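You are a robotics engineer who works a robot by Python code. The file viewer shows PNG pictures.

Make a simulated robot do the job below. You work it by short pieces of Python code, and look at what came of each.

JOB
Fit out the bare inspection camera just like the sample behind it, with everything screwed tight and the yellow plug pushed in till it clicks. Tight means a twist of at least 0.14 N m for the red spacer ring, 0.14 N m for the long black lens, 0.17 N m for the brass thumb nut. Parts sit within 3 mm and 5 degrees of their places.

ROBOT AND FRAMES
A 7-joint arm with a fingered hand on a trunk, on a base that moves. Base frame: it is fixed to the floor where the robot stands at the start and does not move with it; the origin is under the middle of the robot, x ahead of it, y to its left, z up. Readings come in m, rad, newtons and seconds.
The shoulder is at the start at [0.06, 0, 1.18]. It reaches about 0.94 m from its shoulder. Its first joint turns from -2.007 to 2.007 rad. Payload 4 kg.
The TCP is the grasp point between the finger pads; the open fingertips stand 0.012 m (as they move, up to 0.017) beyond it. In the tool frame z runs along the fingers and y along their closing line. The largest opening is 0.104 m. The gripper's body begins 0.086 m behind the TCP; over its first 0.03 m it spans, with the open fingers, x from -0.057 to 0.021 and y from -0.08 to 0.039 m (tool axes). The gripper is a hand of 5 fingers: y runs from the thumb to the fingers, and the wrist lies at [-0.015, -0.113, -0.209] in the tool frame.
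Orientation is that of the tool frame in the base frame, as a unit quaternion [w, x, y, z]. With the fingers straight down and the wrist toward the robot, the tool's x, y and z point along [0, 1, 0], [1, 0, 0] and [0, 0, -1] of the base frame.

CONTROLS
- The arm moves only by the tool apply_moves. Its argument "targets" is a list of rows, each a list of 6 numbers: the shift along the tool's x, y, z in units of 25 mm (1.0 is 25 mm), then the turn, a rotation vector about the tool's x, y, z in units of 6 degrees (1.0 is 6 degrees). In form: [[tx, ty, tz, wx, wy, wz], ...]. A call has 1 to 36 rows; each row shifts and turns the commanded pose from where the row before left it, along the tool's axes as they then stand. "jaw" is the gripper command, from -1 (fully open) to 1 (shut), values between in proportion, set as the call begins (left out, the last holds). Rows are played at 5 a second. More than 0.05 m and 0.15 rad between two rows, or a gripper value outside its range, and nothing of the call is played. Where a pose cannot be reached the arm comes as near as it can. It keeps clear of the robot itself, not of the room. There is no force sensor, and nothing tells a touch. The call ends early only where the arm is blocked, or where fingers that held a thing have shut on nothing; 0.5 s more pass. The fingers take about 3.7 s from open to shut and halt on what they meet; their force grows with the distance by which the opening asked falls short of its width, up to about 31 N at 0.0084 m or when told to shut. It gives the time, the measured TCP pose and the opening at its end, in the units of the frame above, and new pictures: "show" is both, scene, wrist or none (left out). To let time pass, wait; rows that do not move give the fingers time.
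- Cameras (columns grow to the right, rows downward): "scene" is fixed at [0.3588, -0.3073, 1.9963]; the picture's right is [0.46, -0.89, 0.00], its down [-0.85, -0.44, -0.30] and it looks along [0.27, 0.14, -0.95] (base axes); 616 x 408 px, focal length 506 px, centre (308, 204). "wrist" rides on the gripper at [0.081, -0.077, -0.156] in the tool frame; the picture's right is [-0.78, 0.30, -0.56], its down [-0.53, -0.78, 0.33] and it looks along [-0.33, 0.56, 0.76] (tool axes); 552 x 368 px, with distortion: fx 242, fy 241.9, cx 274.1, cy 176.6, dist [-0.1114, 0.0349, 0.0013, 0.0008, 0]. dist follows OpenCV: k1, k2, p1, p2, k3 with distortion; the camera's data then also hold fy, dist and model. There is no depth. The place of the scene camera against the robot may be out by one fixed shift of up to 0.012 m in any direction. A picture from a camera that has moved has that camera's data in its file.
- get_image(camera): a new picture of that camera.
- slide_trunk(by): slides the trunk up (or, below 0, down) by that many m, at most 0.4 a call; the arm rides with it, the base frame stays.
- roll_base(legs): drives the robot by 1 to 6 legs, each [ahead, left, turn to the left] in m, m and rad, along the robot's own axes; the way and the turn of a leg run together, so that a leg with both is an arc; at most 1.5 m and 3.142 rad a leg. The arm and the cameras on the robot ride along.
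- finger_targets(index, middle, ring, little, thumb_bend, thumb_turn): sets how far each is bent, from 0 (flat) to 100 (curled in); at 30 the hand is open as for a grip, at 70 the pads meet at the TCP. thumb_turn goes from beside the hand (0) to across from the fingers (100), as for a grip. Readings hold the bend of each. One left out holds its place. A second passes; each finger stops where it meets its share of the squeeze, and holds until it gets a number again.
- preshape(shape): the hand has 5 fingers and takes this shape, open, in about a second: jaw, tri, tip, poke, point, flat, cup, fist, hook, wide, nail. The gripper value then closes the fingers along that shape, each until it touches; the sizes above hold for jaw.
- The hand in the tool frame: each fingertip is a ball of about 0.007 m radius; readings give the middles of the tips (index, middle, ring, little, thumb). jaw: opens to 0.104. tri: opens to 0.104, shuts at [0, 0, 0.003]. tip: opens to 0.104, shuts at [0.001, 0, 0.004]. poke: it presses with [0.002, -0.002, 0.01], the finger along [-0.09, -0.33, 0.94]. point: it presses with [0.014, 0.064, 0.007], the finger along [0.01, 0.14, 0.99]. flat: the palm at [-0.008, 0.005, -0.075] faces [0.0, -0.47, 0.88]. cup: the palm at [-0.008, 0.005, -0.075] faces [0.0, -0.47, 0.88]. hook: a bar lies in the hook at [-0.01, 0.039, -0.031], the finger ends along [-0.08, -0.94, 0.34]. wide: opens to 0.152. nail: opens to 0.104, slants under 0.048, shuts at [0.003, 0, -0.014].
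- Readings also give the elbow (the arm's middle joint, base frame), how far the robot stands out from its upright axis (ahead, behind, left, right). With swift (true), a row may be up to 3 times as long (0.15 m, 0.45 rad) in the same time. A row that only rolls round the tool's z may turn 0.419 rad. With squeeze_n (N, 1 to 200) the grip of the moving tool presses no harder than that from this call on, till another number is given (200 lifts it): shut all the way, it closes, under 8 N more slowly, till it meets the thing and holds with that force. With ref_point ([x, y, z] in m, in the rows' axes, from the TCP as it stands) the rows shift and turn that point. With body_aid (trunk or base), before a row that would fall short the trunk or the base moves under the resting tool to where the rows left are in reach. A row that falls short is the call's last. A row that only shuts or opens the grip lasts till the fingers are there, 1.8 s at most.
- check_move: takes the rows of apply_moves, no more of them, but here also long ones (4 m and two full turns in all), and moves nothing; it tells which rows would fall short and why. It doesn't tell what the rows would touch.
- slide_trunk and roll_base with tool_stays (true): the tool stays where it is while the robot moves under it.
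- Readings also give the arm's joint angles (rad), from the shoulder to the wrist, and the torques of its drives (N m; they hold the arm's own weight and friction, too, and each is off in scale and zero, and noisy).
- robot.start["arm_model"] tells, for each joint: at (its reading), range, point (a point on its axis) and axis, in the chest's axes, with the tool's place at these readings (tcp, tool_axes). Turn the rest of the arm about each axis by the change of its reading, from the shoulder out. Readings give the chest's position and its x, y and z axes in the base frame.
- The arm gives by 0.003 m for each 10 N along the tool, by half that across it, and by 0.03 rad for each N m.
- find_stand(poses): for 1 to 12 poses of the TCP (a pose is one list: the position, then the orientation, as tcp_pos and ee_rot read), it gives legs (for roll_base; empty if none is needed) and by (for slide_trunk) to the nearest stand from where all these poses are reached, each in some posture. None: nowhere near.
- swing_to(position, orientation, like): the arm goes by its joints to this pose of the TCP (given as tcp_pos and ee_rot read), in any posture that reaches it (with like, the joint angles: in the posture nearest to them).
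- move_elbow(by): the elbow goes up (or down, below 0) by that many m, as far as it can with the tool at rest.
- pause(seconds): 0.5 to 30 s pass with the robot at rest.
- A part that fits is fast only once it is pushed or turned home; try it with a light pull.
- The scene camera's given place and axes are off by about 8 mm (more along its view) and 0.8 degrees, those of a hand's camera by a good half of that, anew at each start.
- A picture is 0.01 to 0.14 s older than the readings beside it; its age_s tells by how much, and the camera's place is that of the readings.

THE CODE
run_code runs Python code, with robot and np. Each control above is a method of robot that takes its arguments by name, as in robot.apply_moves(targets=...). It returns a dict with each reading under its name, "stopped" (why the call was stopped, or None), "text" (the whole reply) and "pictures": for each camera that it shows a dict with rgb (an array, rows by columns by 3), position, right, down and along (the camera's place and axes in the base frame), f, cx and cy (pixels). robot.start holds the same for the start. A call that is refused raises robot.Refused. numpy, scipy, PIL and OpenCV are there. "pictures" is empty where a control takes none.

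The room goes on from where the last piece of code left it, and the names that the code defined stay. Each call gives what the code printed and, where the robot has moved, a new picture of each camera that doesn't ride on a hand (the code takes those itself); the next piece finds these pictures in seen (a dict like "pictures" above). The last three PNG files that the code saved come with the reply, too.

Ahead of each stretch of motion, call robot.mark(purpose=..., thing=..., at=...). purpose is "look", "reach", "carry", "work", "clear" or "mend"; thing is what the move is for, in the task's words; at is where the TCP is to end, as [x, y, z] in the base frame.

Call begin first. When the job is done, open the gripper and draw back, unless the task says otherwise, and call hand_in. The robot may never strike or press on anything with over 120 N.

Request:
begin()

```text
The code runs in /workdir/runs/start0.
clock: 0.0
tcp_pos: [0.4667, -0.1125, 1.1383]
ee_rot: [0.0, 0.707, 0.707, 0.0]
finger_gap: 0.1036
shape: jaw
bend: [30.0, 30.0, 30.0, 30.0, 30.0, 97.0]
fingertips: [[0.0059, 0.0579, 0.0038], [-0.0107, 0.0593, 0.0042], [-0.0278, 0.0589, 0.0001], [-0.0426, 0.0573, -0.0195], [-0.0002, -0.0597, 0.002]]
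joint angles: [0.229, 0.058, -0.192, 2.058, 0.569, 0.49, -0.848]
joint torques: [-0.29, -7.77, -0.72, -8.14, 0.37, -0.55, 0.15]
elbow: [0.08, -0.0014, 1.5288]
trunk travel left (down, up): [-0.76, 0.23]
robot x, y, heading: [-0.0002, 0.0026, -0.002]
stands out: [0.543, 0.276, 0.276, 0.276]
chest position: [0.0011, -0.0008, 1.1787]
chest axes: [[1.0, 0.0, -0.0008], [0.0, 1.0, -0.0003], [0.0008, 0.0003, 1.0]]
at 0 s; pictures: scene
```

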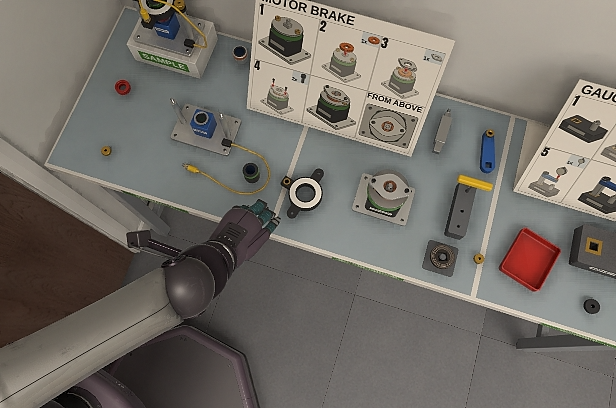

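```python
import json, cv2
from PIL import Image
s=robot.start
for k,v in s.items():
    if k not in('pictures','text'): print(k, v)
p=s['pictures']['scene']
print({k:v for k,v in p.items() if k!='rgb'})
def crop(pic,box,scale,name):
    im=Image.fromarray(pic['rgb'] if isinstance(pic,dict) else pic).crop(box)
    im=im.resize((int(im.width*scale),int(im.height*scale)),Image.LANCZOS); im.save(name)
crop(p,(60,0,340,230),5,'a.png')
w=robot.get_image(camera='wrist')
print(w['text'])
pw=w['pictures']['wrist']
print({k:v for k,v in pw.items() if k!='rgb'})
crop(pw,(0,0,552,368),2,'b.png')
```

```text
stopped None
clock 0.0
tcp_pos [0.4667, -0.1125, 1.1383]
ee_rot [0.0, 0.707, 0.707, 0.0]
finger_gap 0.1036
shape jaw
bend [30.0, 30.0, 30.0, 30.0, 30.0, 97.0]
fingertips [[0.0059, 0.0579, 0.0038], [-0.0107, 0.0593, 0.0042], [-0.0278, 0.0589, 0.0001], [-0.0426, 0.0573, -0.0195], [-0.0002, -0.0597, 0.002]]
joint angles [0.229, 0.058, -0.192, 2.058, 0.569, 0.49, -0.848]
joint torques [-0.29, -7.77, -0.72, -8.14, 0.37, -0.55, 0.15]
elbow [0.08, -0.0014, 1.5288]
trunk travel left (down, up) [-0.76, 0.23]
robot x, y, heading [-0.0002, 0.0026, -0.002]
stands out [0.543, 0.276, 0.276, 0.276]
chest position [0.0011, -0.0008, 1.1787]
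chest axes [[1.0, 0.0, -0.0008], [0.0, 1.0, -0.0003], [0.0008, 0.0003, 1.0]]
arm_model {'at': [0.22777, 0.05742, -0.19181, 2.05792, 0.56828, 0.49044, -0.84858], 'range': [[-1.95477, 1.95477], [-0.31416, 2.70526], [-2.56563, 2.56563], [0.03491, 2.6529], [-2.86234, 2.86234], [-2.00713, 2.00713], [-3.00197, 3.00197]], 'point': [[0.0592, -0.0004, -0.0998], [0.0591, -0.0004, 0.0002], [0.0649, -0.0018, 0.105], [0.0784, -0.0051, 0.3496], [0.1657, -0.0447, 0.2917], [0.3513, -0.1288, 0.1688], [0.3935, -0.1288, 0.1129]], 'axis': [[0.0008, 0.0003, -1.0], [0.2258, 0.9742, 0.0005], [0.0552, -0.0133, 0.9984], [0.4071, 0.9133, -0.0103], [0.7799, -0.3535, -0.5166], [0.599, 0.6609, 0.4521], [0.6024, 0.0001, -0.7982]], 'slides': [False, False, False, False, False, False, False], 'tcp': [0.465, -0.1137, -0.0404], 'tool_axes': [[0.0001, 1.0, 0.0002], [1.0, -0.0001, 0.0007], [0.0007, 0.0002, -1.0]]}
{'position': array([ 0.3588, -0.3073,  1.9963]), 'right': array([ 0.4617, -0.887 ,  0.    ]), 'down': array([-0.8464, -0.4406, -0.2991]), 'along': array([ 0.2653,  0.1381, -0.9542]), 'f': 506.1, 'cx': 308.0, 'cy': 204.0, 'age_s': 0.08}
taken
{'position': array([ 0.3896, -0.0308,  1.2947]), 'right': array([ 0.2952, -0.776 ,  0.5574]), 'down': array([-0.7772, -0.5344, -0.3324]), 'along': array([ 0.5558, -0.3351, -0.7607]), 'f': 242.0, 'cx': 274.1, 'cy': 176.6, 'fy': 241.9, 'dist': array([-0.1114,  0.0349,  0.0013,  0.0008,  0.    ]), 'model': 'radial', 'age_s': 0.091}
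at 0 s; pictures: a.png, b.png
```

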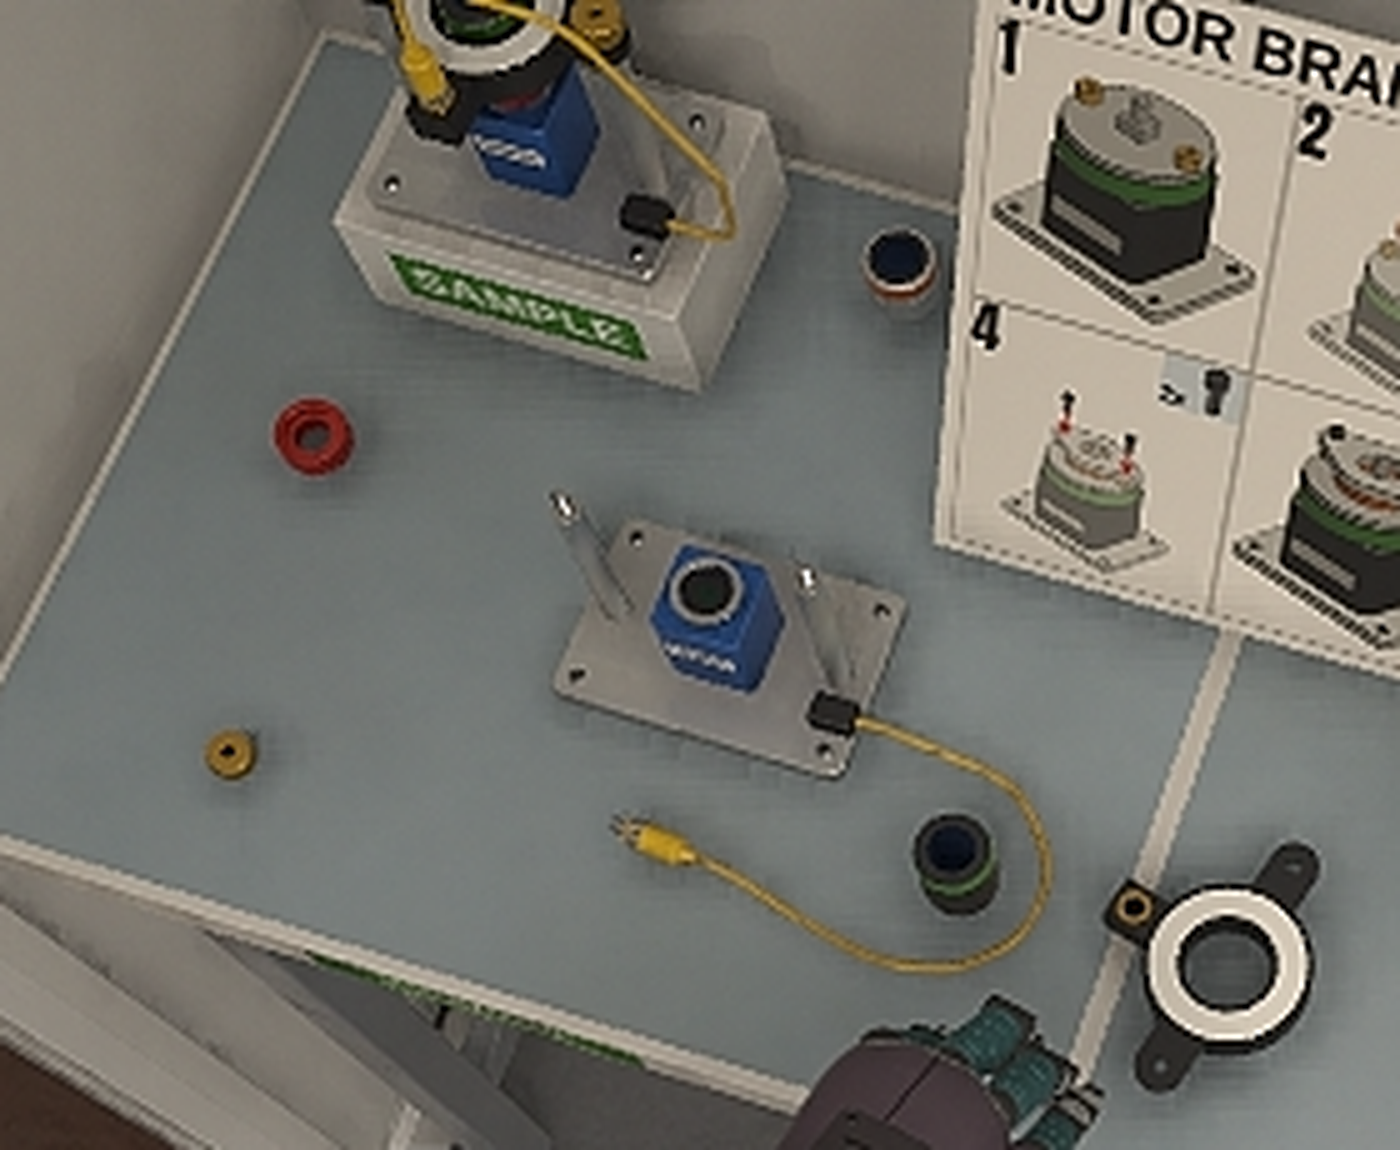

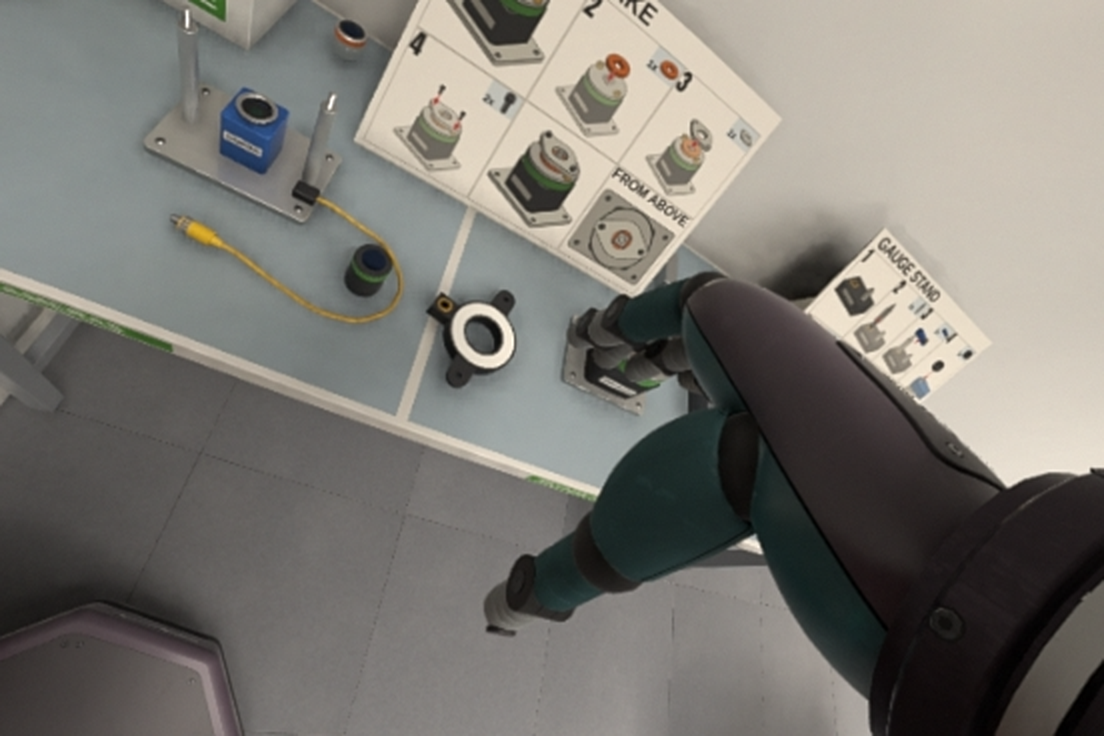

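```python
from scipy.spatial.transform import Rotation as Rot
from scipy.optimize import least_squares
def camR(p):
    M=np.array([p['right'],p['down'],p['along']]).T
    U,_,Vt=np.linalg.svd(M); return U@Vt
def ray(p,uv):
    K=np.array([[p['f'],0,p['cx']],[0,p.get('fy',p['f']),p['cy']],[0,0,1]])
    if 'dist' in p:
        n=cv2.undistortPointsIter(np.array([[uv]],float),K,np.array(p['dist']),None,None,(3,50,1e-9))[0,0]
    else: n=np.array([(uv[0]-p['cx'])/p['f'],(uv[1]-p['cy'])/p['f']])
    d=camR(p)@np.array([n[0],n[1],1]); return np.array(p['position']),d/np.linalg.norm(d)
def proj(p,X):
    X=np.atleast_2d(X).astype(float)
    K=np.array([[p['f'],0,p['cx']],[0,p.get('fy',p['f']),p['cy']],[0,0,1]])
    Xc=(X-np.array(p['position']))@camR(p)
    uv,_=cv2.projectPoints(Xc,np.zeros(3),np.zeros(3),K,np.array(p.get('dist',np.zeros(5))))
    return uv[:,0]
def onz(p,uv,z):
    o,d=ray(p,uv); return o+d*(z-o[2])/d[2]
def tri(obs):
    A=np.zeros((3,3));b=np.zeros(3)
    for p,uv in obs:
        o,d=ray(p,uv);M=np.eye(3)-np.outer(d,d);A+=M;b+=M@o
    X=np.linalg.solve(A,b)
    return X,[np.round(proj(p,X)[0]-np.array(uv),1) for p,uv in obs]
np.set_printoptions(precision=4,suppress=True,linewidth=150)
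S0=p;W0=pw
def sa(x,y): return (60+(x+.5)/5-.5,(y+.5)/5-.5)
def wb(x,y): return ((x+.5)/2-.5,(y+.5)/2-.5)
for n,a,b in [('hole FL',(577,677),(160,142)),('hole FR',(824,751),(299,209)),('hole BR',(881,609),(331,158)),('hole BL',(637,538),(206,91)),('mount',(706,590),(257,107)),('lens',(953,846),(374,260)),('ring',(1228,963),(483,335)),('sock',(1135,906),(445,305)),('earF',(1158,1068),(457,377)),('earB',(1297,861),(506,298)),('lens2',(898,258),(351,31)),('postL',(560,497),(187,12)),('postR',(806,570),(333,95)),('plug',(660,843),(199,233))]:
    print(n,*tri([(S0,sa(*a)),(W0,wb(*b))]))
```

```text
hole FL [0.7042 0.2579 0.7824] [array([2.7, 1. ]), array([-3.7, -2.5])]
hole FR [0.7104 0.1029 0.8235] [array([3.2, 3.3]), array([-3.1, -4.8])]
hole BR [0.792  0.1162 0.8251] [array([3.3, 3. ]), array([-3. , -4.4])]
hole BL [0.7812 0.2632 0.8018] [array([2.7, 1.1]), array([-3.3, -2.6])]
mount [0.7465 0.1832 0.8727] [array([2.9, 1.6]), array([-3.3, -3.3])]
lens [0.677  0.0054 0.8773] [array([2.6, 4.5]), array([-2.2, -6. ])]
ring [ 0.686  -0.1328  0.865 ] [array([1.2, 5.2]), array([-0.6, -5.8])]
sock [ 0.6929 -0.0806  0.8609] [array([1.7, 5.1]), array([-1.1, -5.9])]
earF [ 0.6234 -0.1274  0.8703] [array([0.6, 5.3]), array([-0.1, -6.2])]
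earB [ 0.7488 -0.1383  0.8613] [array([1.6, 5. ]), array([-0.9, -5.3])]
lens2 [0.9675 0.2044 0.8459] [array([3. , 1.9]), array([-2.5, -3.2])]
postL [0.7381 0.2475 0.9298] [array([2.2, 0.6]), array([-3.3, -2.5])]
postR [0.7508 0.1161 0.9452] [array([2.7, 1.9]), array([-2.8, -3.6])]
plug [0.6414 0.1674 0.7834] [array([3.1, 2.4]), array([-3.7, -3.9])]
at 0 s; pictures: none, as the robot has not moved
```

```python
for n,uv,z in [('tabFL',(45,167),.83),('tabBL',(125,7),.83),('tabF',(473,301),.83),('doorfloor1',(135,250),0),('doorfloor2',(124,277),0),('red',sa(314,435),.845),('nut',sa(230,752),.84),('lens',sa(953,846),.88),('ring',sa(1228,963),.85),('plug',sa(660,843),.835),('mount',sa(706,590),.885),('sampleFR',sa(697,390),.83),('sampleFL',sa(382,305),.83),('boardL',sa(936,543),.83),('boardR',(411,156),.83)]:
    print(n,onz(S0,uv,z))
crop(S0,(0,0,616,408),2.5,'a.png')
crop(S0,(115,0,225,85),12,'b.png')
crop(W0,(50,0,290,210),5,'c.png')
```

```text
tabFL [0.4679 0.4824 0.83  ]
tabBL [0.9544 0.5702 0.83  ]
tabF [ 0.6512 -0.5789  0.83  ]
doorfloor1 [0.4209 0.5089 0.    ]
doorfloor2 [0.3095 0.4874 0.    ]
red [0.7392 0.4286 0.845 ]
nut [0.5731 0.3695 0.84  ]
lens [0.6834 0.0157 0.88  ]
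ring [ 0.7007 -0.1218  0.85  ]
plug [0.6314 0.1573 0.835 ]
mount [0.7427 0.1864 0.885 ]
sampleFR [0.8591 0.2751 0.83  ]
sampleFL [0.8259 0.4498 0.83  ]
boardL [0.8392 0.1199 0.83  ]
boardR [ 0.9125 -0.3081  0.83  ]
at 0 s; pictures: a.png, b.png, c.png
```

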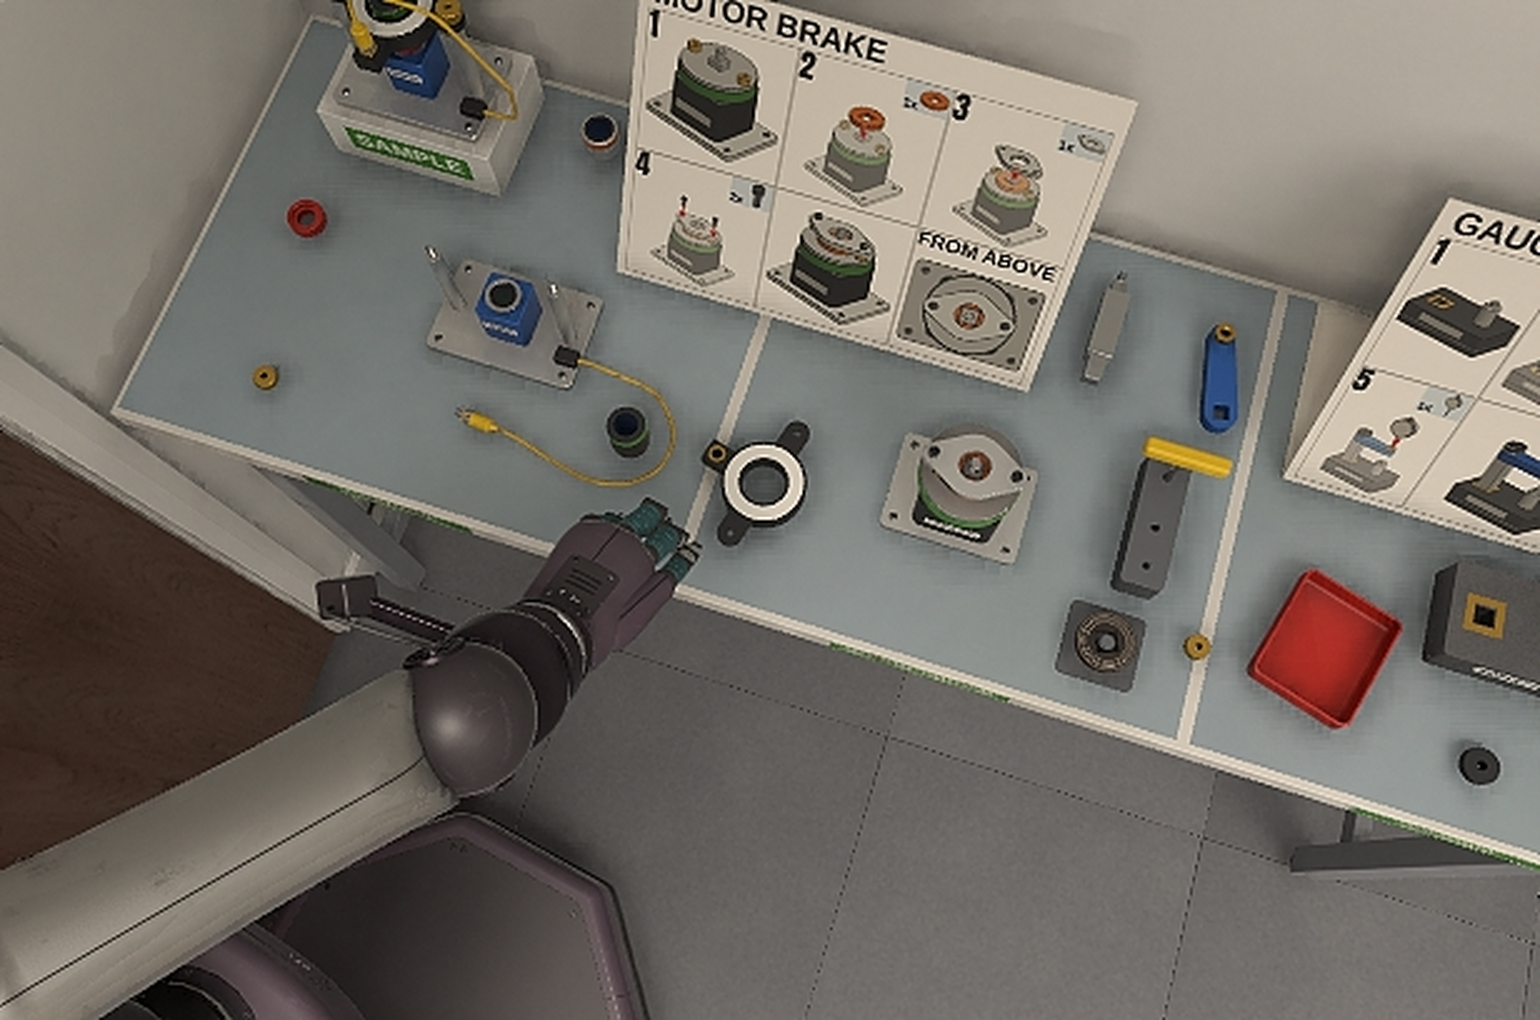

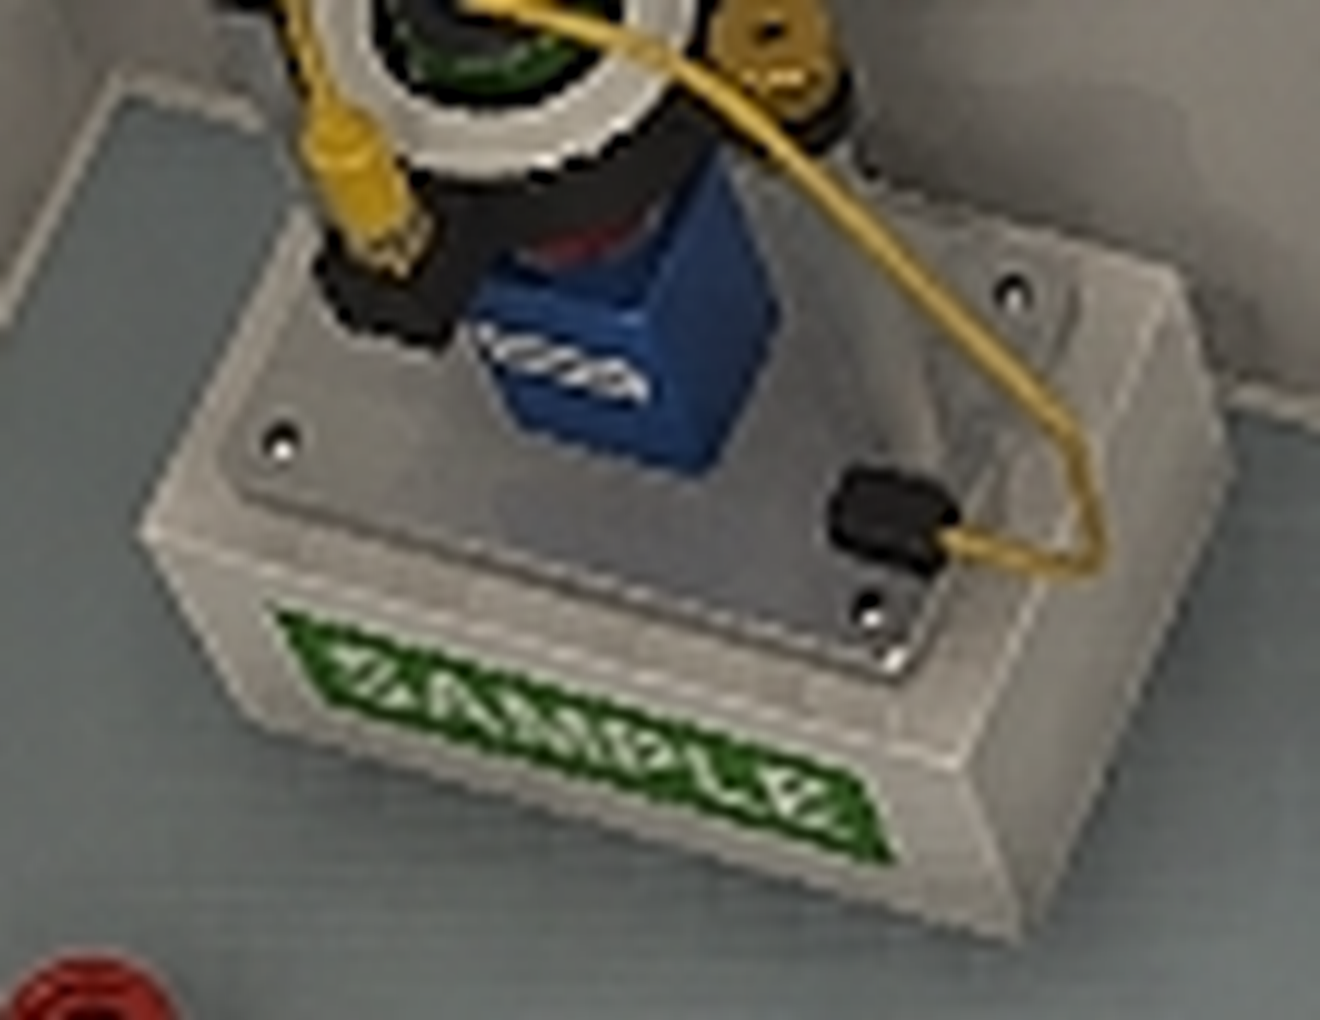

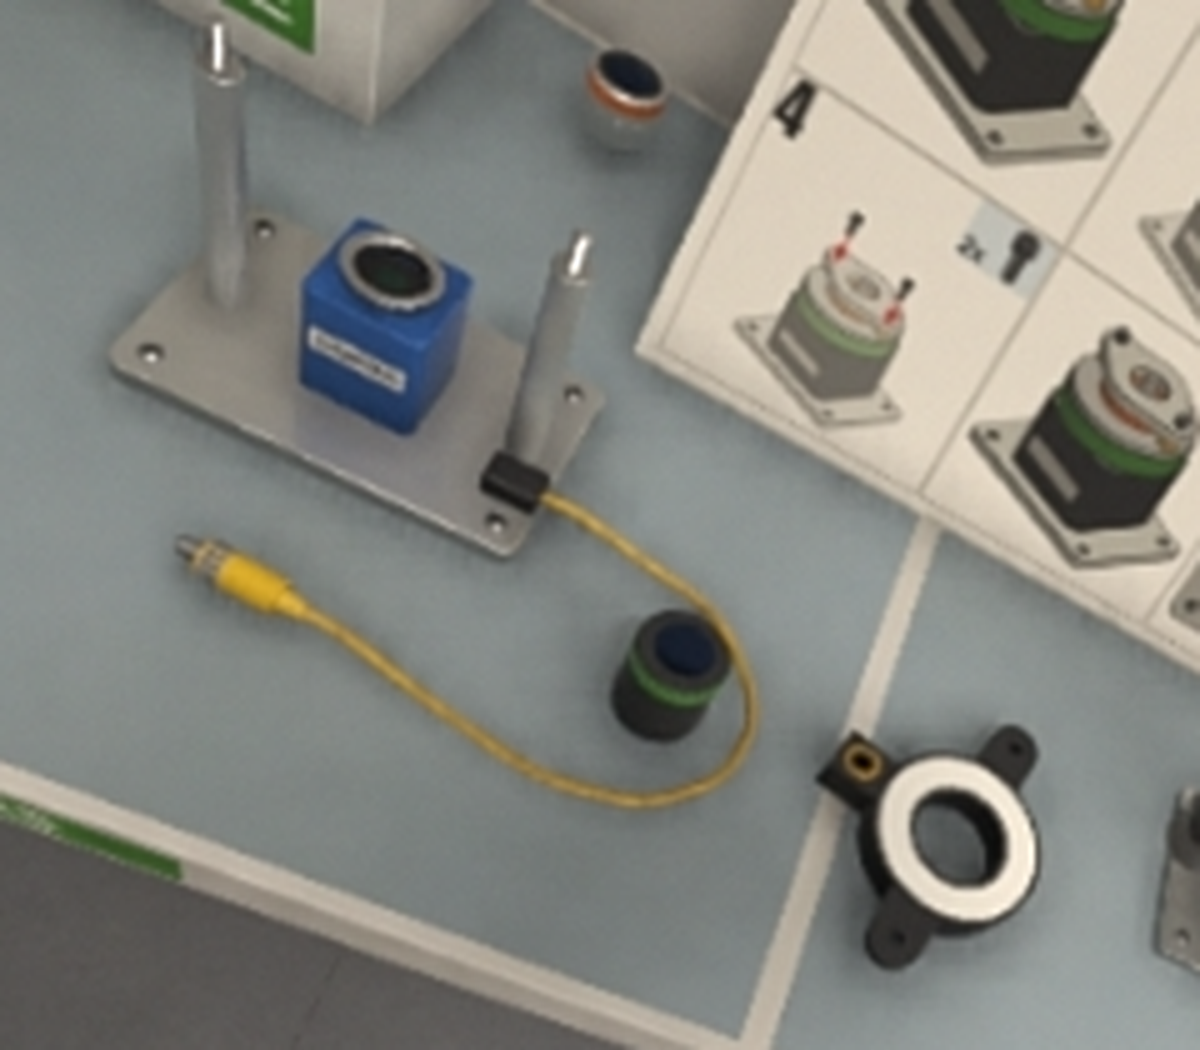

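```python
AM=robot.start['arm_model']
q0=np.array(AM['at']);QR=np.array(AM['range']);JP=np.array(AM['point']);JA=np.array(AM['axis']);JA/=np.linalg.norm(JA,axis=1)[:,None]
T0=np.array(AM['tcp']);R0=np.array(AM['tool_axes']).T
def fk(q):
    R=np.eye(3);t=np.zeros(3);pts=[];axs=[]
    for i in range(7):
        pts.append(R@JP[i]+t);axs.append(R@JA[i])
        Ri=Rot.from_rotvec(JA[i]*(q[i]-q0[i])).as_matrix()
        t=R@(JP[i]-Ri@JP[i])+t;R=R@Ri
    return R@T0+t,R@R0,np.array(pts),np.array(axs)
def jac(q):
    P,R,pts,axs=fk(q)
    return np.vstack([np.cross(axs,P-pts).T,axs.T])
def Rz(psi):
    a=np.radians(psi);return np.array([[-np.sin(a),np.cos(a),0],[np.cos(a),np.sin(a),0],[0,0,-1.]]).T
def ik(P,R,chest,q,n=60):
    q=q.copy()
    for _ in range(n):
        p_,R_,pts,axs=fk(q)
        e=np.r_[P-chest-p_,Rot.from_matrix(R@R_.T).as_rotvec()*.3]
        if np.linalg.norm(e)<1e-4:break
        J=np.vstack([np.cross(axs,p_-pts).T,axs.T*.3])
        mid=QR.mean(1);h=(QR[:,1]-QR[:,0])/2
        w=np.clip(1-((q-mid)/h)**4,.02,1)
        dq=(J*w).T@np.linalg.solve((J*w)@J.T+1e-4*np.eye(6),e)
        dq*=min(1,.3/np.abs(dq).max())
        q=np.clip(q+dq,QR[:,0],QR[:,1])
    return q,np.linalg.norm(e)
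for chest in [np.array([0.15,0.05,1.18]),np.array([0.15,0.05,1.3])]:
  for P in [np.array([.745,.186,.9]),np.array([.74,.43,.84]),np.array([.573,.37,.84]),np.array([.7,-.12,.84])]:
    print(chest,P)
    q=q0
    for psi in [0,45,90,0,-45,-90]:
        q,e=ik(P,Rz(psi),chest,q); print('  ',psi,q.round(2),round(e,4),(fk(q)[2][3]+chest).round(2))
```

```text
[0.15 0.05 1.18] [0.745 0.186 0.9  ]
   0 [-0.36  0.85 -0.1   1.76  0.89 -0.14 -0.61] 0.0 [0.46 0.14 1.41]
   45 [ 0.32  1.    0.58  1.65  0.02  0.13 -0.9 ] 0.0 [ 0.49 -0.04  1.37]
   90 [ 0.46  1.27  0.9   1.31 -0.28  0.81 -1.44] 0.0 [ 0.51 -0.1   1.28]
   0 [-0.41  0.86 -0.16  1.76  0.73 -0.12 -0.41] 0.0001 [0.45 0.15 1.41]
   -45 [-1.18  1.48 -1.27  1.57  1.08  0.71  0.66] 0.0 [0.34 0.37 1.21]
   -90 [-1.04  1.63 -1.43  1.18  0.92  1.37  1.54] 0.0 [0.39 0.35 1.16]
[0.15 0.05 1.18] [0.74 0.43 0.84]
   0 [-1.22  1.44 -0.94  1.24  0.99  0.4   0.29] 0.0 [0.33 0.38 1.23]
   45 [-0.48  1.17  0.14  1.29  0.65  0.08 -0.93] 0.0 [0.5  0.2  1.32]
   90 [-0.24  1.35  0.46  0.96  0.26  0.66 -1.46] 0.0 [0.54 0.13 1.26]
   0 [-1.27  1.51 -1.07  1.24  1.2   0.48  0.2 ] 0.0 [0.31 0.38 1.2 ]
   -45 [-1.21  1.74 -1.44  0.81  0.95  1.16  1.37] 0.0 [0.33 0.37 1.12]
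   -90 [-0.77  1.75 -1.43  0.03  0.96  1.79  2.31] 0.0225 [0.46 0.29 1.12]
[0.15 0.05 1.18] [0.573 0.37  0.84 ]
   0 [-0.89  0.96 -0.    1.87  1.33 -0.5  -0.52] 0.0001 [0.39 0.27 1.38]
   45 [-0.46  0.96  0.24  1.94  0.11 -0.38 -0.37] 0.0 [0.47 0.18 1.38]
   90 [ 0.14  1.27  0.85  1.74 -0.79  0.23 -0.66] 0.0 [0.54 0.   1.28]
   0 [-1.17  1.   -0.33  1.87  1.38 -0.27 -0.39] 0.0 [0.32 0.32 1.37]
   -45 [-1.01  1.05 -0.07  1.58  2.33 -0.84 -0.73] 0.0 [0.37 0.31 1.35]
   -90 [-0.84  1.19  0.09  1.23  2.66 -1.3  -0.4 ] 0.0 [0.43 0.29 1.31]
[0.15 0.05 1.18] [ 0.7  -0.12  0.84]
   0 [ 0.37  0.99 -0.1   1.78  2.19  0.4  -2.52] 0.0 [ 0.48 -0.06  1.37]
   45 [ 0.53  1.08 -0.03  1.5   1.12  0.74 -2.25] 0.0 [ 0.48 -0.11  1.35]
   90 [ 0.48  1.24 -0.06  1.11  0.66  1.23 -2.44] 0.0 [ 0.5  -0.1   1.29]
   0 [ 0.44  0.98 -0.02  1.78  2.23  0.35 -2.62] 0.0 [ 0.47 -0.07  1.37]
   -45 [-0.23  1.1  -0.58  1.81  2.86  0.16 -2.01] 0.0 [0.51 0.12 1.34]
   -90 [-0.28  1.16 -0.56  1.56  2.86 -0.52 -1.3 ] 0.0 [0.52 0.14 1.32]
[0.15 0.05 1.3 ] [0.745 0.186 0.9  ]
   0 [ 0.09  1.25  0.47  1.63  0.8  -0.56 -0.95] 0.0 [0.54 0.02 1.41]
   45 [ 0.32  1.31  0.57  1.53  0.16 -0.01 -1.2 ] 0.0 [ 0.53 -0.06  1.39]
   90 [ 0.37  1.48  0.75  1.17 -0.19  0.7  -1.64] 0.0 [ 0.53 -0.08  1.33]
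   0 [-0.01  1.21  0.34  1.63  0.77 -0.49 -0.8 ] 0.0 [0.54 0.05 1.42]
   -45 [-0.19  1.26  0.34  1.44  1.58 -0.86 -0.76] 0.0001 [0.54 0.11 1.41]
   -90 [-0.23  1.42  0.44  1.03  2.05 -1.31 -0.57] 0.0 [0.55 0.13 1.35]
[0.15 0.05 1.3 ] [0.74 0.43 0.84]
   0 [-0.7   1.48  0.04  1.03  1.78 -0.44 -1.23] 0.0 [0.48 0.27 1.33]
   45 [-0.38  1.49  0.31  1.08  1.04 -0.04 -1.52] 0.0 [0.53 0.18 1.33]
   90 [-0.41  1.62  0.13  0.7   0.75  0.71 -1.74] 0.0001 [0.53 0.19 1.28]
   0 [-0.49  1.53  0.43  1.03  1.4  -0.66 -1.22] 0.0001 [0.52 0.21 1.31]
   -45 [-0.65  1.74  0.56  0.51  1.78 -1.21 -1.07] 0.0 [0.48 0.26 1.24]
   -90 [-0.77  1.91  0.73  0.03  1.96 -1.61 -0.76] 0.0494 [0.45 0.28 1.18]
[0.15 0.05 1.3 ] [0.573 0.37  0.84 ]
   0 [-0.48  1.39  0.46  1.68  0.96 -0.9  -0.56] 0.0001 [0.51 0.21 1.36]
   45 [-0.31  1.36  0.39  1.75  0.15 -0.54 -0.66] 0.0 [0.54 0.15 1.37]
   90 [ 0.06  1.53  0.71  1.55 -0.68  0.11 -0.91] 0.0 [0.56 0.03 1.31]
   0 [-0.64  1.33  0.28  1.68  1.02 -0.77 -0.44] 0.0 [0.48 0.25 1.38]
   -45 [-0.67  1.42  0.41  1.39  1.73 -1.07 -0.42] 0.0 [0.48 0.26 1.35]
   -90 [-0.62  1.56  0.53  1.02  2.14 -1.39 -0.19] 0.0 [0.49 0.25 1.3 ]
[0.15 0.05 1.3 ] [ 0.7  -0.12  0.84]
   0 [ 0.26  1.34 -0.23  1.59  2.4   0.57 -2.6 ] 0.0 [ 0.54 -0.04  1.38]
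   45 [ 0.39  1.41 -0.24  1.31  1.46  0.83 -2.46] 0.0 [ 0.53 -0.08  1.36]
   90 [ 0.35  1.56 -0.34  0.89  0.99  1.26 -2.58] 0.0001 [ 0.54 -0.07  1.3 ]
   0 [ 0.32  1.32 -0.16  1.59  2.42  0.53 -2.69] 0.0001 [ 0.53 -0.06  1.39]
   -45 [-0.3   1.5  -0.66  1.62  2.86  0.28 -1.73] 0.0 [0.54 0.15 1.33]
   -90 [-0.25  1.46 -0.52  1.38  2.86 -0.45 -1.16] 0.0 [0.55 0.13 1.34]
at 0 s; pictures: none, as the robot has not moved
```

```python
ST={'r':robot.start}
VIEWS=[]
def pose(r=None):
    r=r or ST['r'];w,x,y,z=r['ee_rot'];return np.array(r['tcp_pos']),Rot.from_quat([x,y,z,w]).as_matrix()
def yaw(R): return np.degrees(np.arctan2(R[1,1],R[0,1]))
def rep(r):
    ST['r']=r;P,R=pose(r)
    print('t',r['clock'],'stop',r['stopped'],'P',P,'psi %.1f'%yaw(R),'z',R[:,2].round(3),'gap',r['finger_gap'],'bend',r['bend'],'\n   q',r['joint angles'],'tau',r['joint torques'],'elb',r['elbow'])
    return r
def snap(name=None,scale=2.5):
    pw=robot.get_image(camera='wrist')['pictures']['wrist'];pw=dict(pw)
    pw['P'],pw['R']=pose();pw['tips']=np.array(ST['r']['fingertips']);VIEWS.append(pw)
    if name: crop(pw,(0,0,552,368),scale,name)
    print('view',len(VIEWS)-1);return pw
W0=dict(W0);W0['P'],W0['R']=pose();W0['tips']=np.array(robot.start['fingertips']);VIEWS.append(W0)
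robot.mark(purpose='reach',thing='red spacer ring',at=[0.547,-0.052,1.018])
r=rep(robot.roll_base(legs=[[0.08,0.06,0]]));print(r['text'])
snap('a.png')
r=rep(robot.slide_trunk(by=-0.12))
snap('b.png')
```

```text
t 1.6 stop None P [ 0.5459 -0.0524  1.1381] psi -0.0 z [-0.001 -0.001 -1.   ] gap 0.1036 bend [30.0, 30.0, 30.0, 30.0, 30.0, 97.0] 
   q [0.227, 0.058, -0.192, 2.058, 0.565, 0.49, -0.846] tau [-0.23, -8.23, -0.97, -8.27, 0.28, -0.58, 0.17] elb [0.1615, 0.0567, 1.5289]
clock: 1.6
tcp_pos: [0.5459, -0.0524, 1.1381]
ee_rot: [0.0, 0.707, 0.707, -0.001]
finger_gap: 0.1036
shape: jaw
bend: [30.0, 30.0, 30.0, 30.0, 30.0, 97.0]
fingertips: [[0.0059, 0.0579, 0.0038], [-0.0107, 0.0593, 0.0042], [-0.0278, 0.0589, 0.0001], [-0.0426, 0.0573, -0.0195], [-0.0002, -0.0597, 0.002]]
joint angles: [0.227, 0.058, -0.192, 2.058, 0.565, 0.49, -0.846]
joint torques: [-0.23, -8.23, -0.97, -8.27, 0.28, -0.58, 0.17]
elbow: [0.1615, 0.0567, 1.5289]
trunk travel left (down, up): [-0.76, 0.23]
robot x, y, heading: [0.0761, 0.0654, 0.005]
stands out: [0.543, 0.276, 0.276, 0.276]
chest position: [0.0802, 0.0607, 1.18]
chest axes: [[1.0, 0.0, -0.0011], [0.0, 1.0, -0.0005], [0.0011, 0.0005, 1.0]]
view 1
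t 3.7 stop None P [ 0.545  -0.0534  1.018 ] psi -0.0 z [-0.001 -0.001 -1.   ] gap 0.1036 bend [30.0, 30.0, 30.0, 30.0, 30.0, 97.0] 
   q [0.22, 0.058, -0.201, 2.056, 0.565, 0.492, -0.846] tau [-0.18, -7.65, -0.59, -7.66, 0.48, -0.66, 0.07] elb [0.1567, 0.0549, 1.4098]
view 2
at 4 s; pictures: scene, a.png, b.png
```

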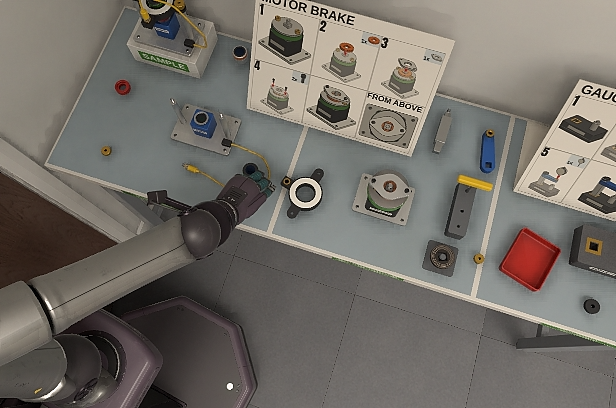

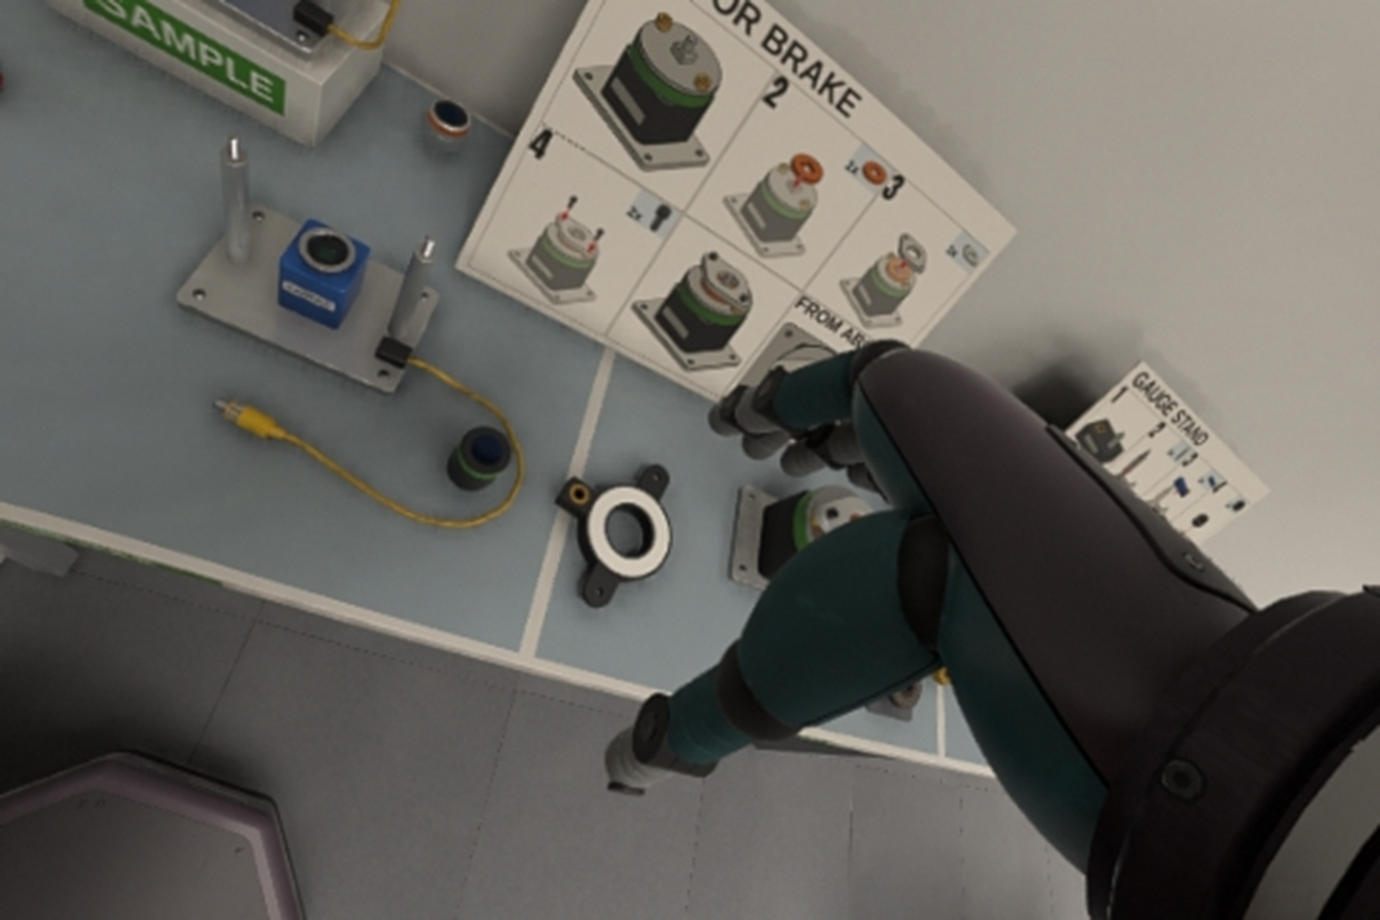

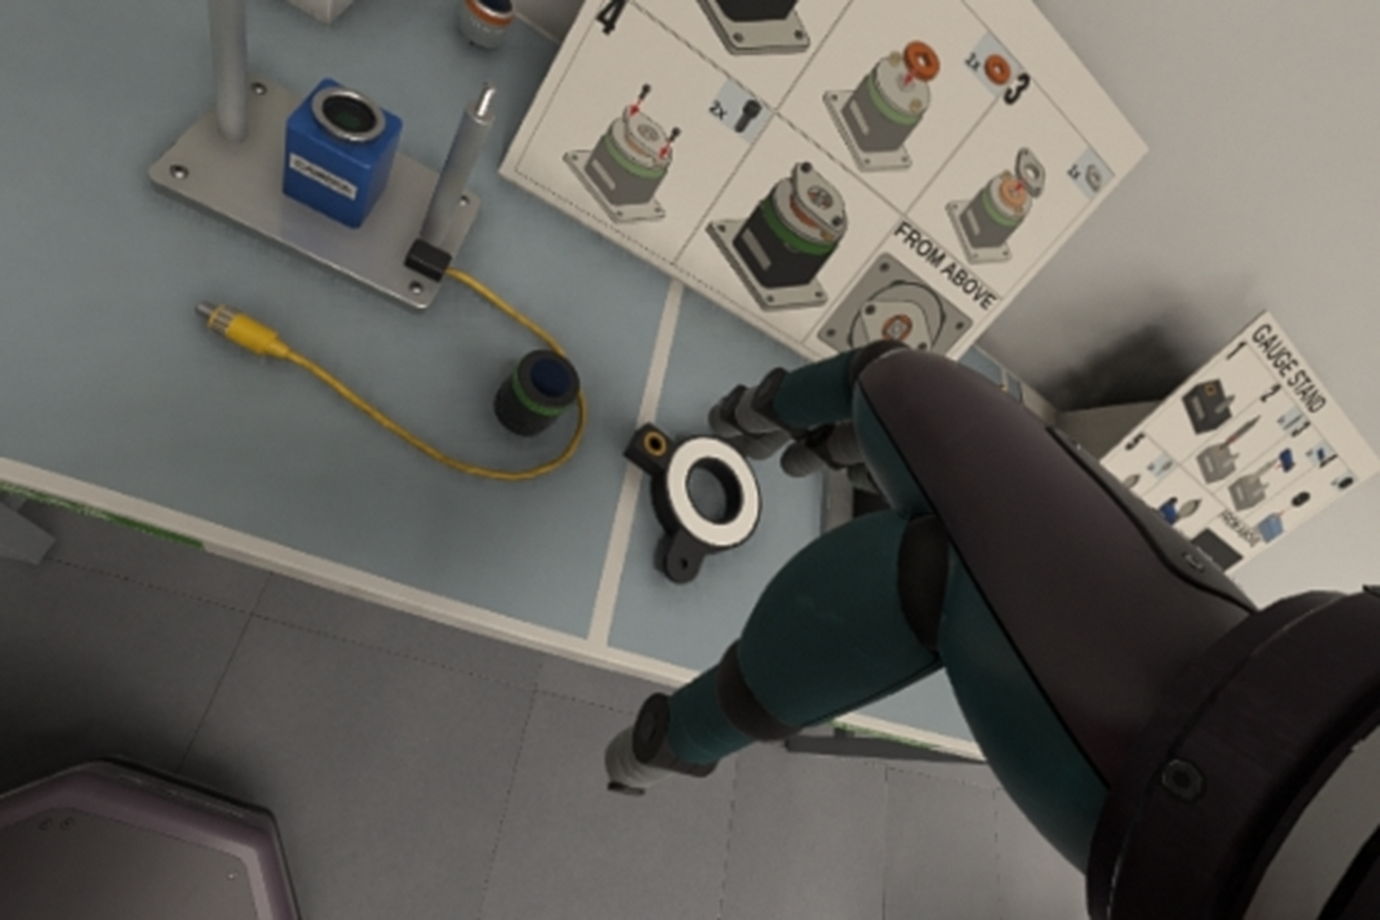

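```python
def u(x,y,s=2.5,o=(0,0)): return (o[0]+(x+.5)/s-.5,o[1]+(y+.5)/s-.5)
V=VIEWS
def c0(x,y): return u(x,y,5,(50,0))
OBS={
'hFL':{0:c0(151,353),1:u(199,294),2:u(179,171),'S':sa(577,677)},
'hFR':{0:c0(497,523),1:u(384,373),2:u(416,287),'S':sa(824,751)},
'hBR':{0:c0(575,394),1:u(427,295),2:u(464,201),'S':sa(881,609)},
'hBL':{0:c0(264,228),1:u(258,215),2:u(259,89),'S':sa(637,538)},
'mount':{0:c0(392,269),1:u(327,249),2:u(348,113),'S':sa(706,590)},
'postL':{0:c0(217,26),1:u(234,140),'S':sa(560,497)},
'postR':{0:c0(581,234),1:u(429,240),2:u(488,87),'S':sa(804,568)},
'lens':{0:c0(686,650),1:u(488,447),2:u(551,376),'S':sa(953,846)},
'ring':{0:c0(957,838),1:u(629,531),2:u(713,491),'S':sa(1228,963)},
'sock':{0:c0(862,762),1:u(579,494),2:u(655,443),'S':sa(1135,906)},
'earF':{0:c0(897,938),1:u(598,592),2:u(683,564),'S':sa(1158,1068)},
'earB':{0:c0(1015,748),1:u(656,477),'S':sa(1297,861)},
'lens2':{0:c0(629,73),1:u(450,113),'S':sa(898,258)},
'boardL':{0:c0(636,349),1:u(456,267),2:u(499,171),'S':sa(936,543)},
'pedFR':{0:c0(371,123),1:u(312,146),2:u(328,24),'S':sa(697,390)},
}
for n,o in OBS.items(): print(n,*tri([(V[k],uv) for k,uv in o.items() if k!='S']))
for v in V: print(v['R'].T@(v['position']-v['P']),(v['R'].T@camR(v)).ravel())
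```

```text
hFL [0.6543 0.2053 0.8662] [array([-0.1, -0.4]), array([-0.2,  0. ]), array([0.5, 0.6])]
hFR [0.6818 0.0836 0.8577] [array([-0.1, -0.2]), array([-0.2, -0.2]), array([0.4, 0.6])]
hBR [0.7593 0.0961 0.8578] [array([ 0.4, -0. ]), array([-1. , -0.2]), array([0.7, 0.3])]
hBL [0.7335 0.2214 0.8607] [array([-0.1, -0.1]), array([-0.2, -0. ]), array([0.3, 0.1])]
mount [0.7045 0.1521 0.9199] [array([-0.2, -0.2]), array([-0.5, -0.1]), array([0.8, 0.5])]
postL [0.6935 0.2069 0.978 ] [array([0.2, 0.1]), array([-0.2, -0. ])]
postR [0.7121 0.0959 0.9806] [array([-0.3, -0.1]), array([-0.4, -0.3]), array([1. , 0.6])]
lens [ 0.6578 -0.0057  0.8944] [array([ 0.2, -0.3]), array([-0.4, -0.3]), array([0.2, 0.8])]
ring [ 0.672  -0.1387  0.868 ] [array([0.1, 0.1]), array([-0.5, -0.6]), array([0.5, 0.6])]
sock [ 0.6765 -0.087   0.8695] [array([ 0. , -0.1]), array([-0.4, -0.6]), array([0.4, 0.8])]
earF [ 0.614  -0.1335  0.8703] [array([-0.2,  0.2]), array([-0.2, -0.7]), array([0.5, 0.5])]
earB [ 0.725  -0.1421  0.8749] [array([-0.1,  0. ]), array([ 0.1, -0. ])]
lens2 [0.9132 0.1748 0.8881] [array([0.1, 0. ]), array([-0.1,  0. ])]
boardL [0.7974 0.0917 0.8613] [array([-0.1, -0.1]), array([-0.6, -0.3]), array([0.8, 0.5])]
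pedFR [0.8254 0.2409 0.8484] [array([-0.4, -0.2]), array([0.3, 0. ]), array([0.2, 0.1])]
[ 0.0817 -0.0771 -0.1564] [-0.776  -0.5344 -0.3351  0.2952 -0.7771  0.5558 -0.5574  0.3324  0.7608]
[ 0.0806 -0.0775 -0.1565] [-0.7765 -0.5338 -0.3348  0.2958 -0.778   0.5543 -0.5564  0.3314  0.762 ]
[ 0.0818 -0.0763 -0.1573] [-0.7768 -0.534  -0.3337  0.2952 -0.7769  0.5561 -0.5562  0.3335  0.7612]
at 4 s; pictures: none, as the robot has not moved
```

```python
from scipy.spatial.transform import Slerp
def rows_from(poses,start):
    P,R=start;rows=[]
    for P2,R2 in poses:
        rows.append(list(np.r_[R.T@(P2-P)/.025,np.degrees(Rot.from_matrix(R.T@R2).as_rotvec())/6]));P,R=P2,R2
    return [[float(a) for a in r] for r in rows]
def line(start,P2,R2,step=.03,deg=7.):
    P,R=start;P2=np.array(P2,float);rv=Rot.from_matrix(R.T@R2).as_rotvec()
    n=max(1,int(np.ceil(max(np.linalg.norm(P2-P)/step,np.degrees(np.linalg.norm(rv))/deg)-1e-6)))
    return [(P+(P2-P)*k/n,R@Rot.from_rotvec(rv*k/n).as_matrix()) for k in range(1,n+1)]
def path(wps,start):
    out=[];s=start
    for w in wps:
        R=Rz(w[1]) if np.isscalar(w[1]) else w[1]
        out+=line(s,w[0],R,*w[2:]);s=out[-1]
    return out
ST['cmd']=pose()
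def play(ps,check=False,**kw):
    rows=rows_from(ps,ST['cmd'])
    if check: print(robot.check_move(targets=rows)['text']);return
    r=rep(robot.apply_moves(targets=rows,**kw));ST['cmd']=ps[-1]
    P,R=pose();print('   rows',len(rows),'err mm',((P-ps[-1][0])*1000).round(1),'deg',np.degrees(Rot.from_matrix(R@ps[-1][1].T).as_rotvec()).round(2))
    extra=[l for l in r['text'].split('\n') if l.split(':')[0] not in r]
    if extra: print('   ',extra)
    return r
def go(*wps,**kw): return play(path(wps,ST['cmd']),**kw)
robot.mark(purpose='reach',thing='red spacer ring',at=[0.69,0.39,0.87])
r=rep(robot.preshape(shape='tri'));print(r['fingertips'])
go(([.66,.17,1.04],25),jaw=-0.2)
snap('a.png');print(ST['r']['fingertips'])
go(([.68,.36,1.02],45))
snap('b.png');print(ST['r']['fingertips'])
```

```text
t 4.6 stop None P [ 0.5448 -0.0533  1.0176] psi -0.0 z [-0.001 -0.001 -1.   ] gap 0.1019 bend [31.0, 30.0, 93.0, 92.0, 30.0, 97.0] 
   q [0.22, 0.058, -0.201, 2.058, 0.567, 0.492, -0.848] tau [-0.38, -8.11, -0.79, -8.04, 0.35, -0.55, 0.12] elb [0.1567, 0.0549, 1.4098]
[[0.0073, 0.057, 0.0032], [-0.0094, 0.0591, 0.0041], [-0.0245, -0.0067, -0.0516], [-0.037, -0.0093, -0.056], [-0.0002, -0.0597, 0.002]]
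t 7.7 stop None P [0.6593 0.1691 1.0423] psi 24.8 z [-0.005 -0.004 -1.   ] gap 0.0625 bend [46.0, 46.0, 95.0, 96.0, 46.0, 100.0] 
   q [-0.108, 0.305, 0.005, 1.681, 0.358, 0.565, -0.564] tau [-0.29, -12.9, -0.54, -8.04, 0.3, -0.59, 0.11] elb [0.2467, 0.07, 1.3935]
   rows 9 err mm [-0.7 -0.9  2.3] deg [-0.23  0.28 -0.19]
view 3
[[0.0084, 0.0374, 0.0042], [-0.0091, 0.0371, 0.0041], [-0.0247, -0.0068, -0.0555], [-0.0359, -0.0086, -0.0615], [0.0004, -0.039, 0.0025]]
t 9.6 stop None P [0.6783 0.3607 1.0232] psi 44.8 z [-0.001 -0.002 -1.   ] gap 0.0625 bend [46.0, 46.0, 95.0, 96.0, 46.0, 100.0] 
   q [-0.335, 0.56, 0.124, 1.374, 0.262, 0.618, -0.532] tau [0.02, -16.5, 0.15, -8.89, 0.39, -0.8, 0.16] elb [0.3144, 0.122, 1.3563]
   rows 7 err mm [-1.7  0.7  3.2] deg [-0.11  0.04 -0.18]
view 4
[[0.0084, 0.0374, 0.0042], [-0.0091, 0.0371, 0.0041], [-0.0247, -0.0068, -0.0555], [-0.0359, -0.0086, -0.0615], [0.0004, -0.039, 0.0025]]
at 10 s; pictures: scene, a.png, b.png
```

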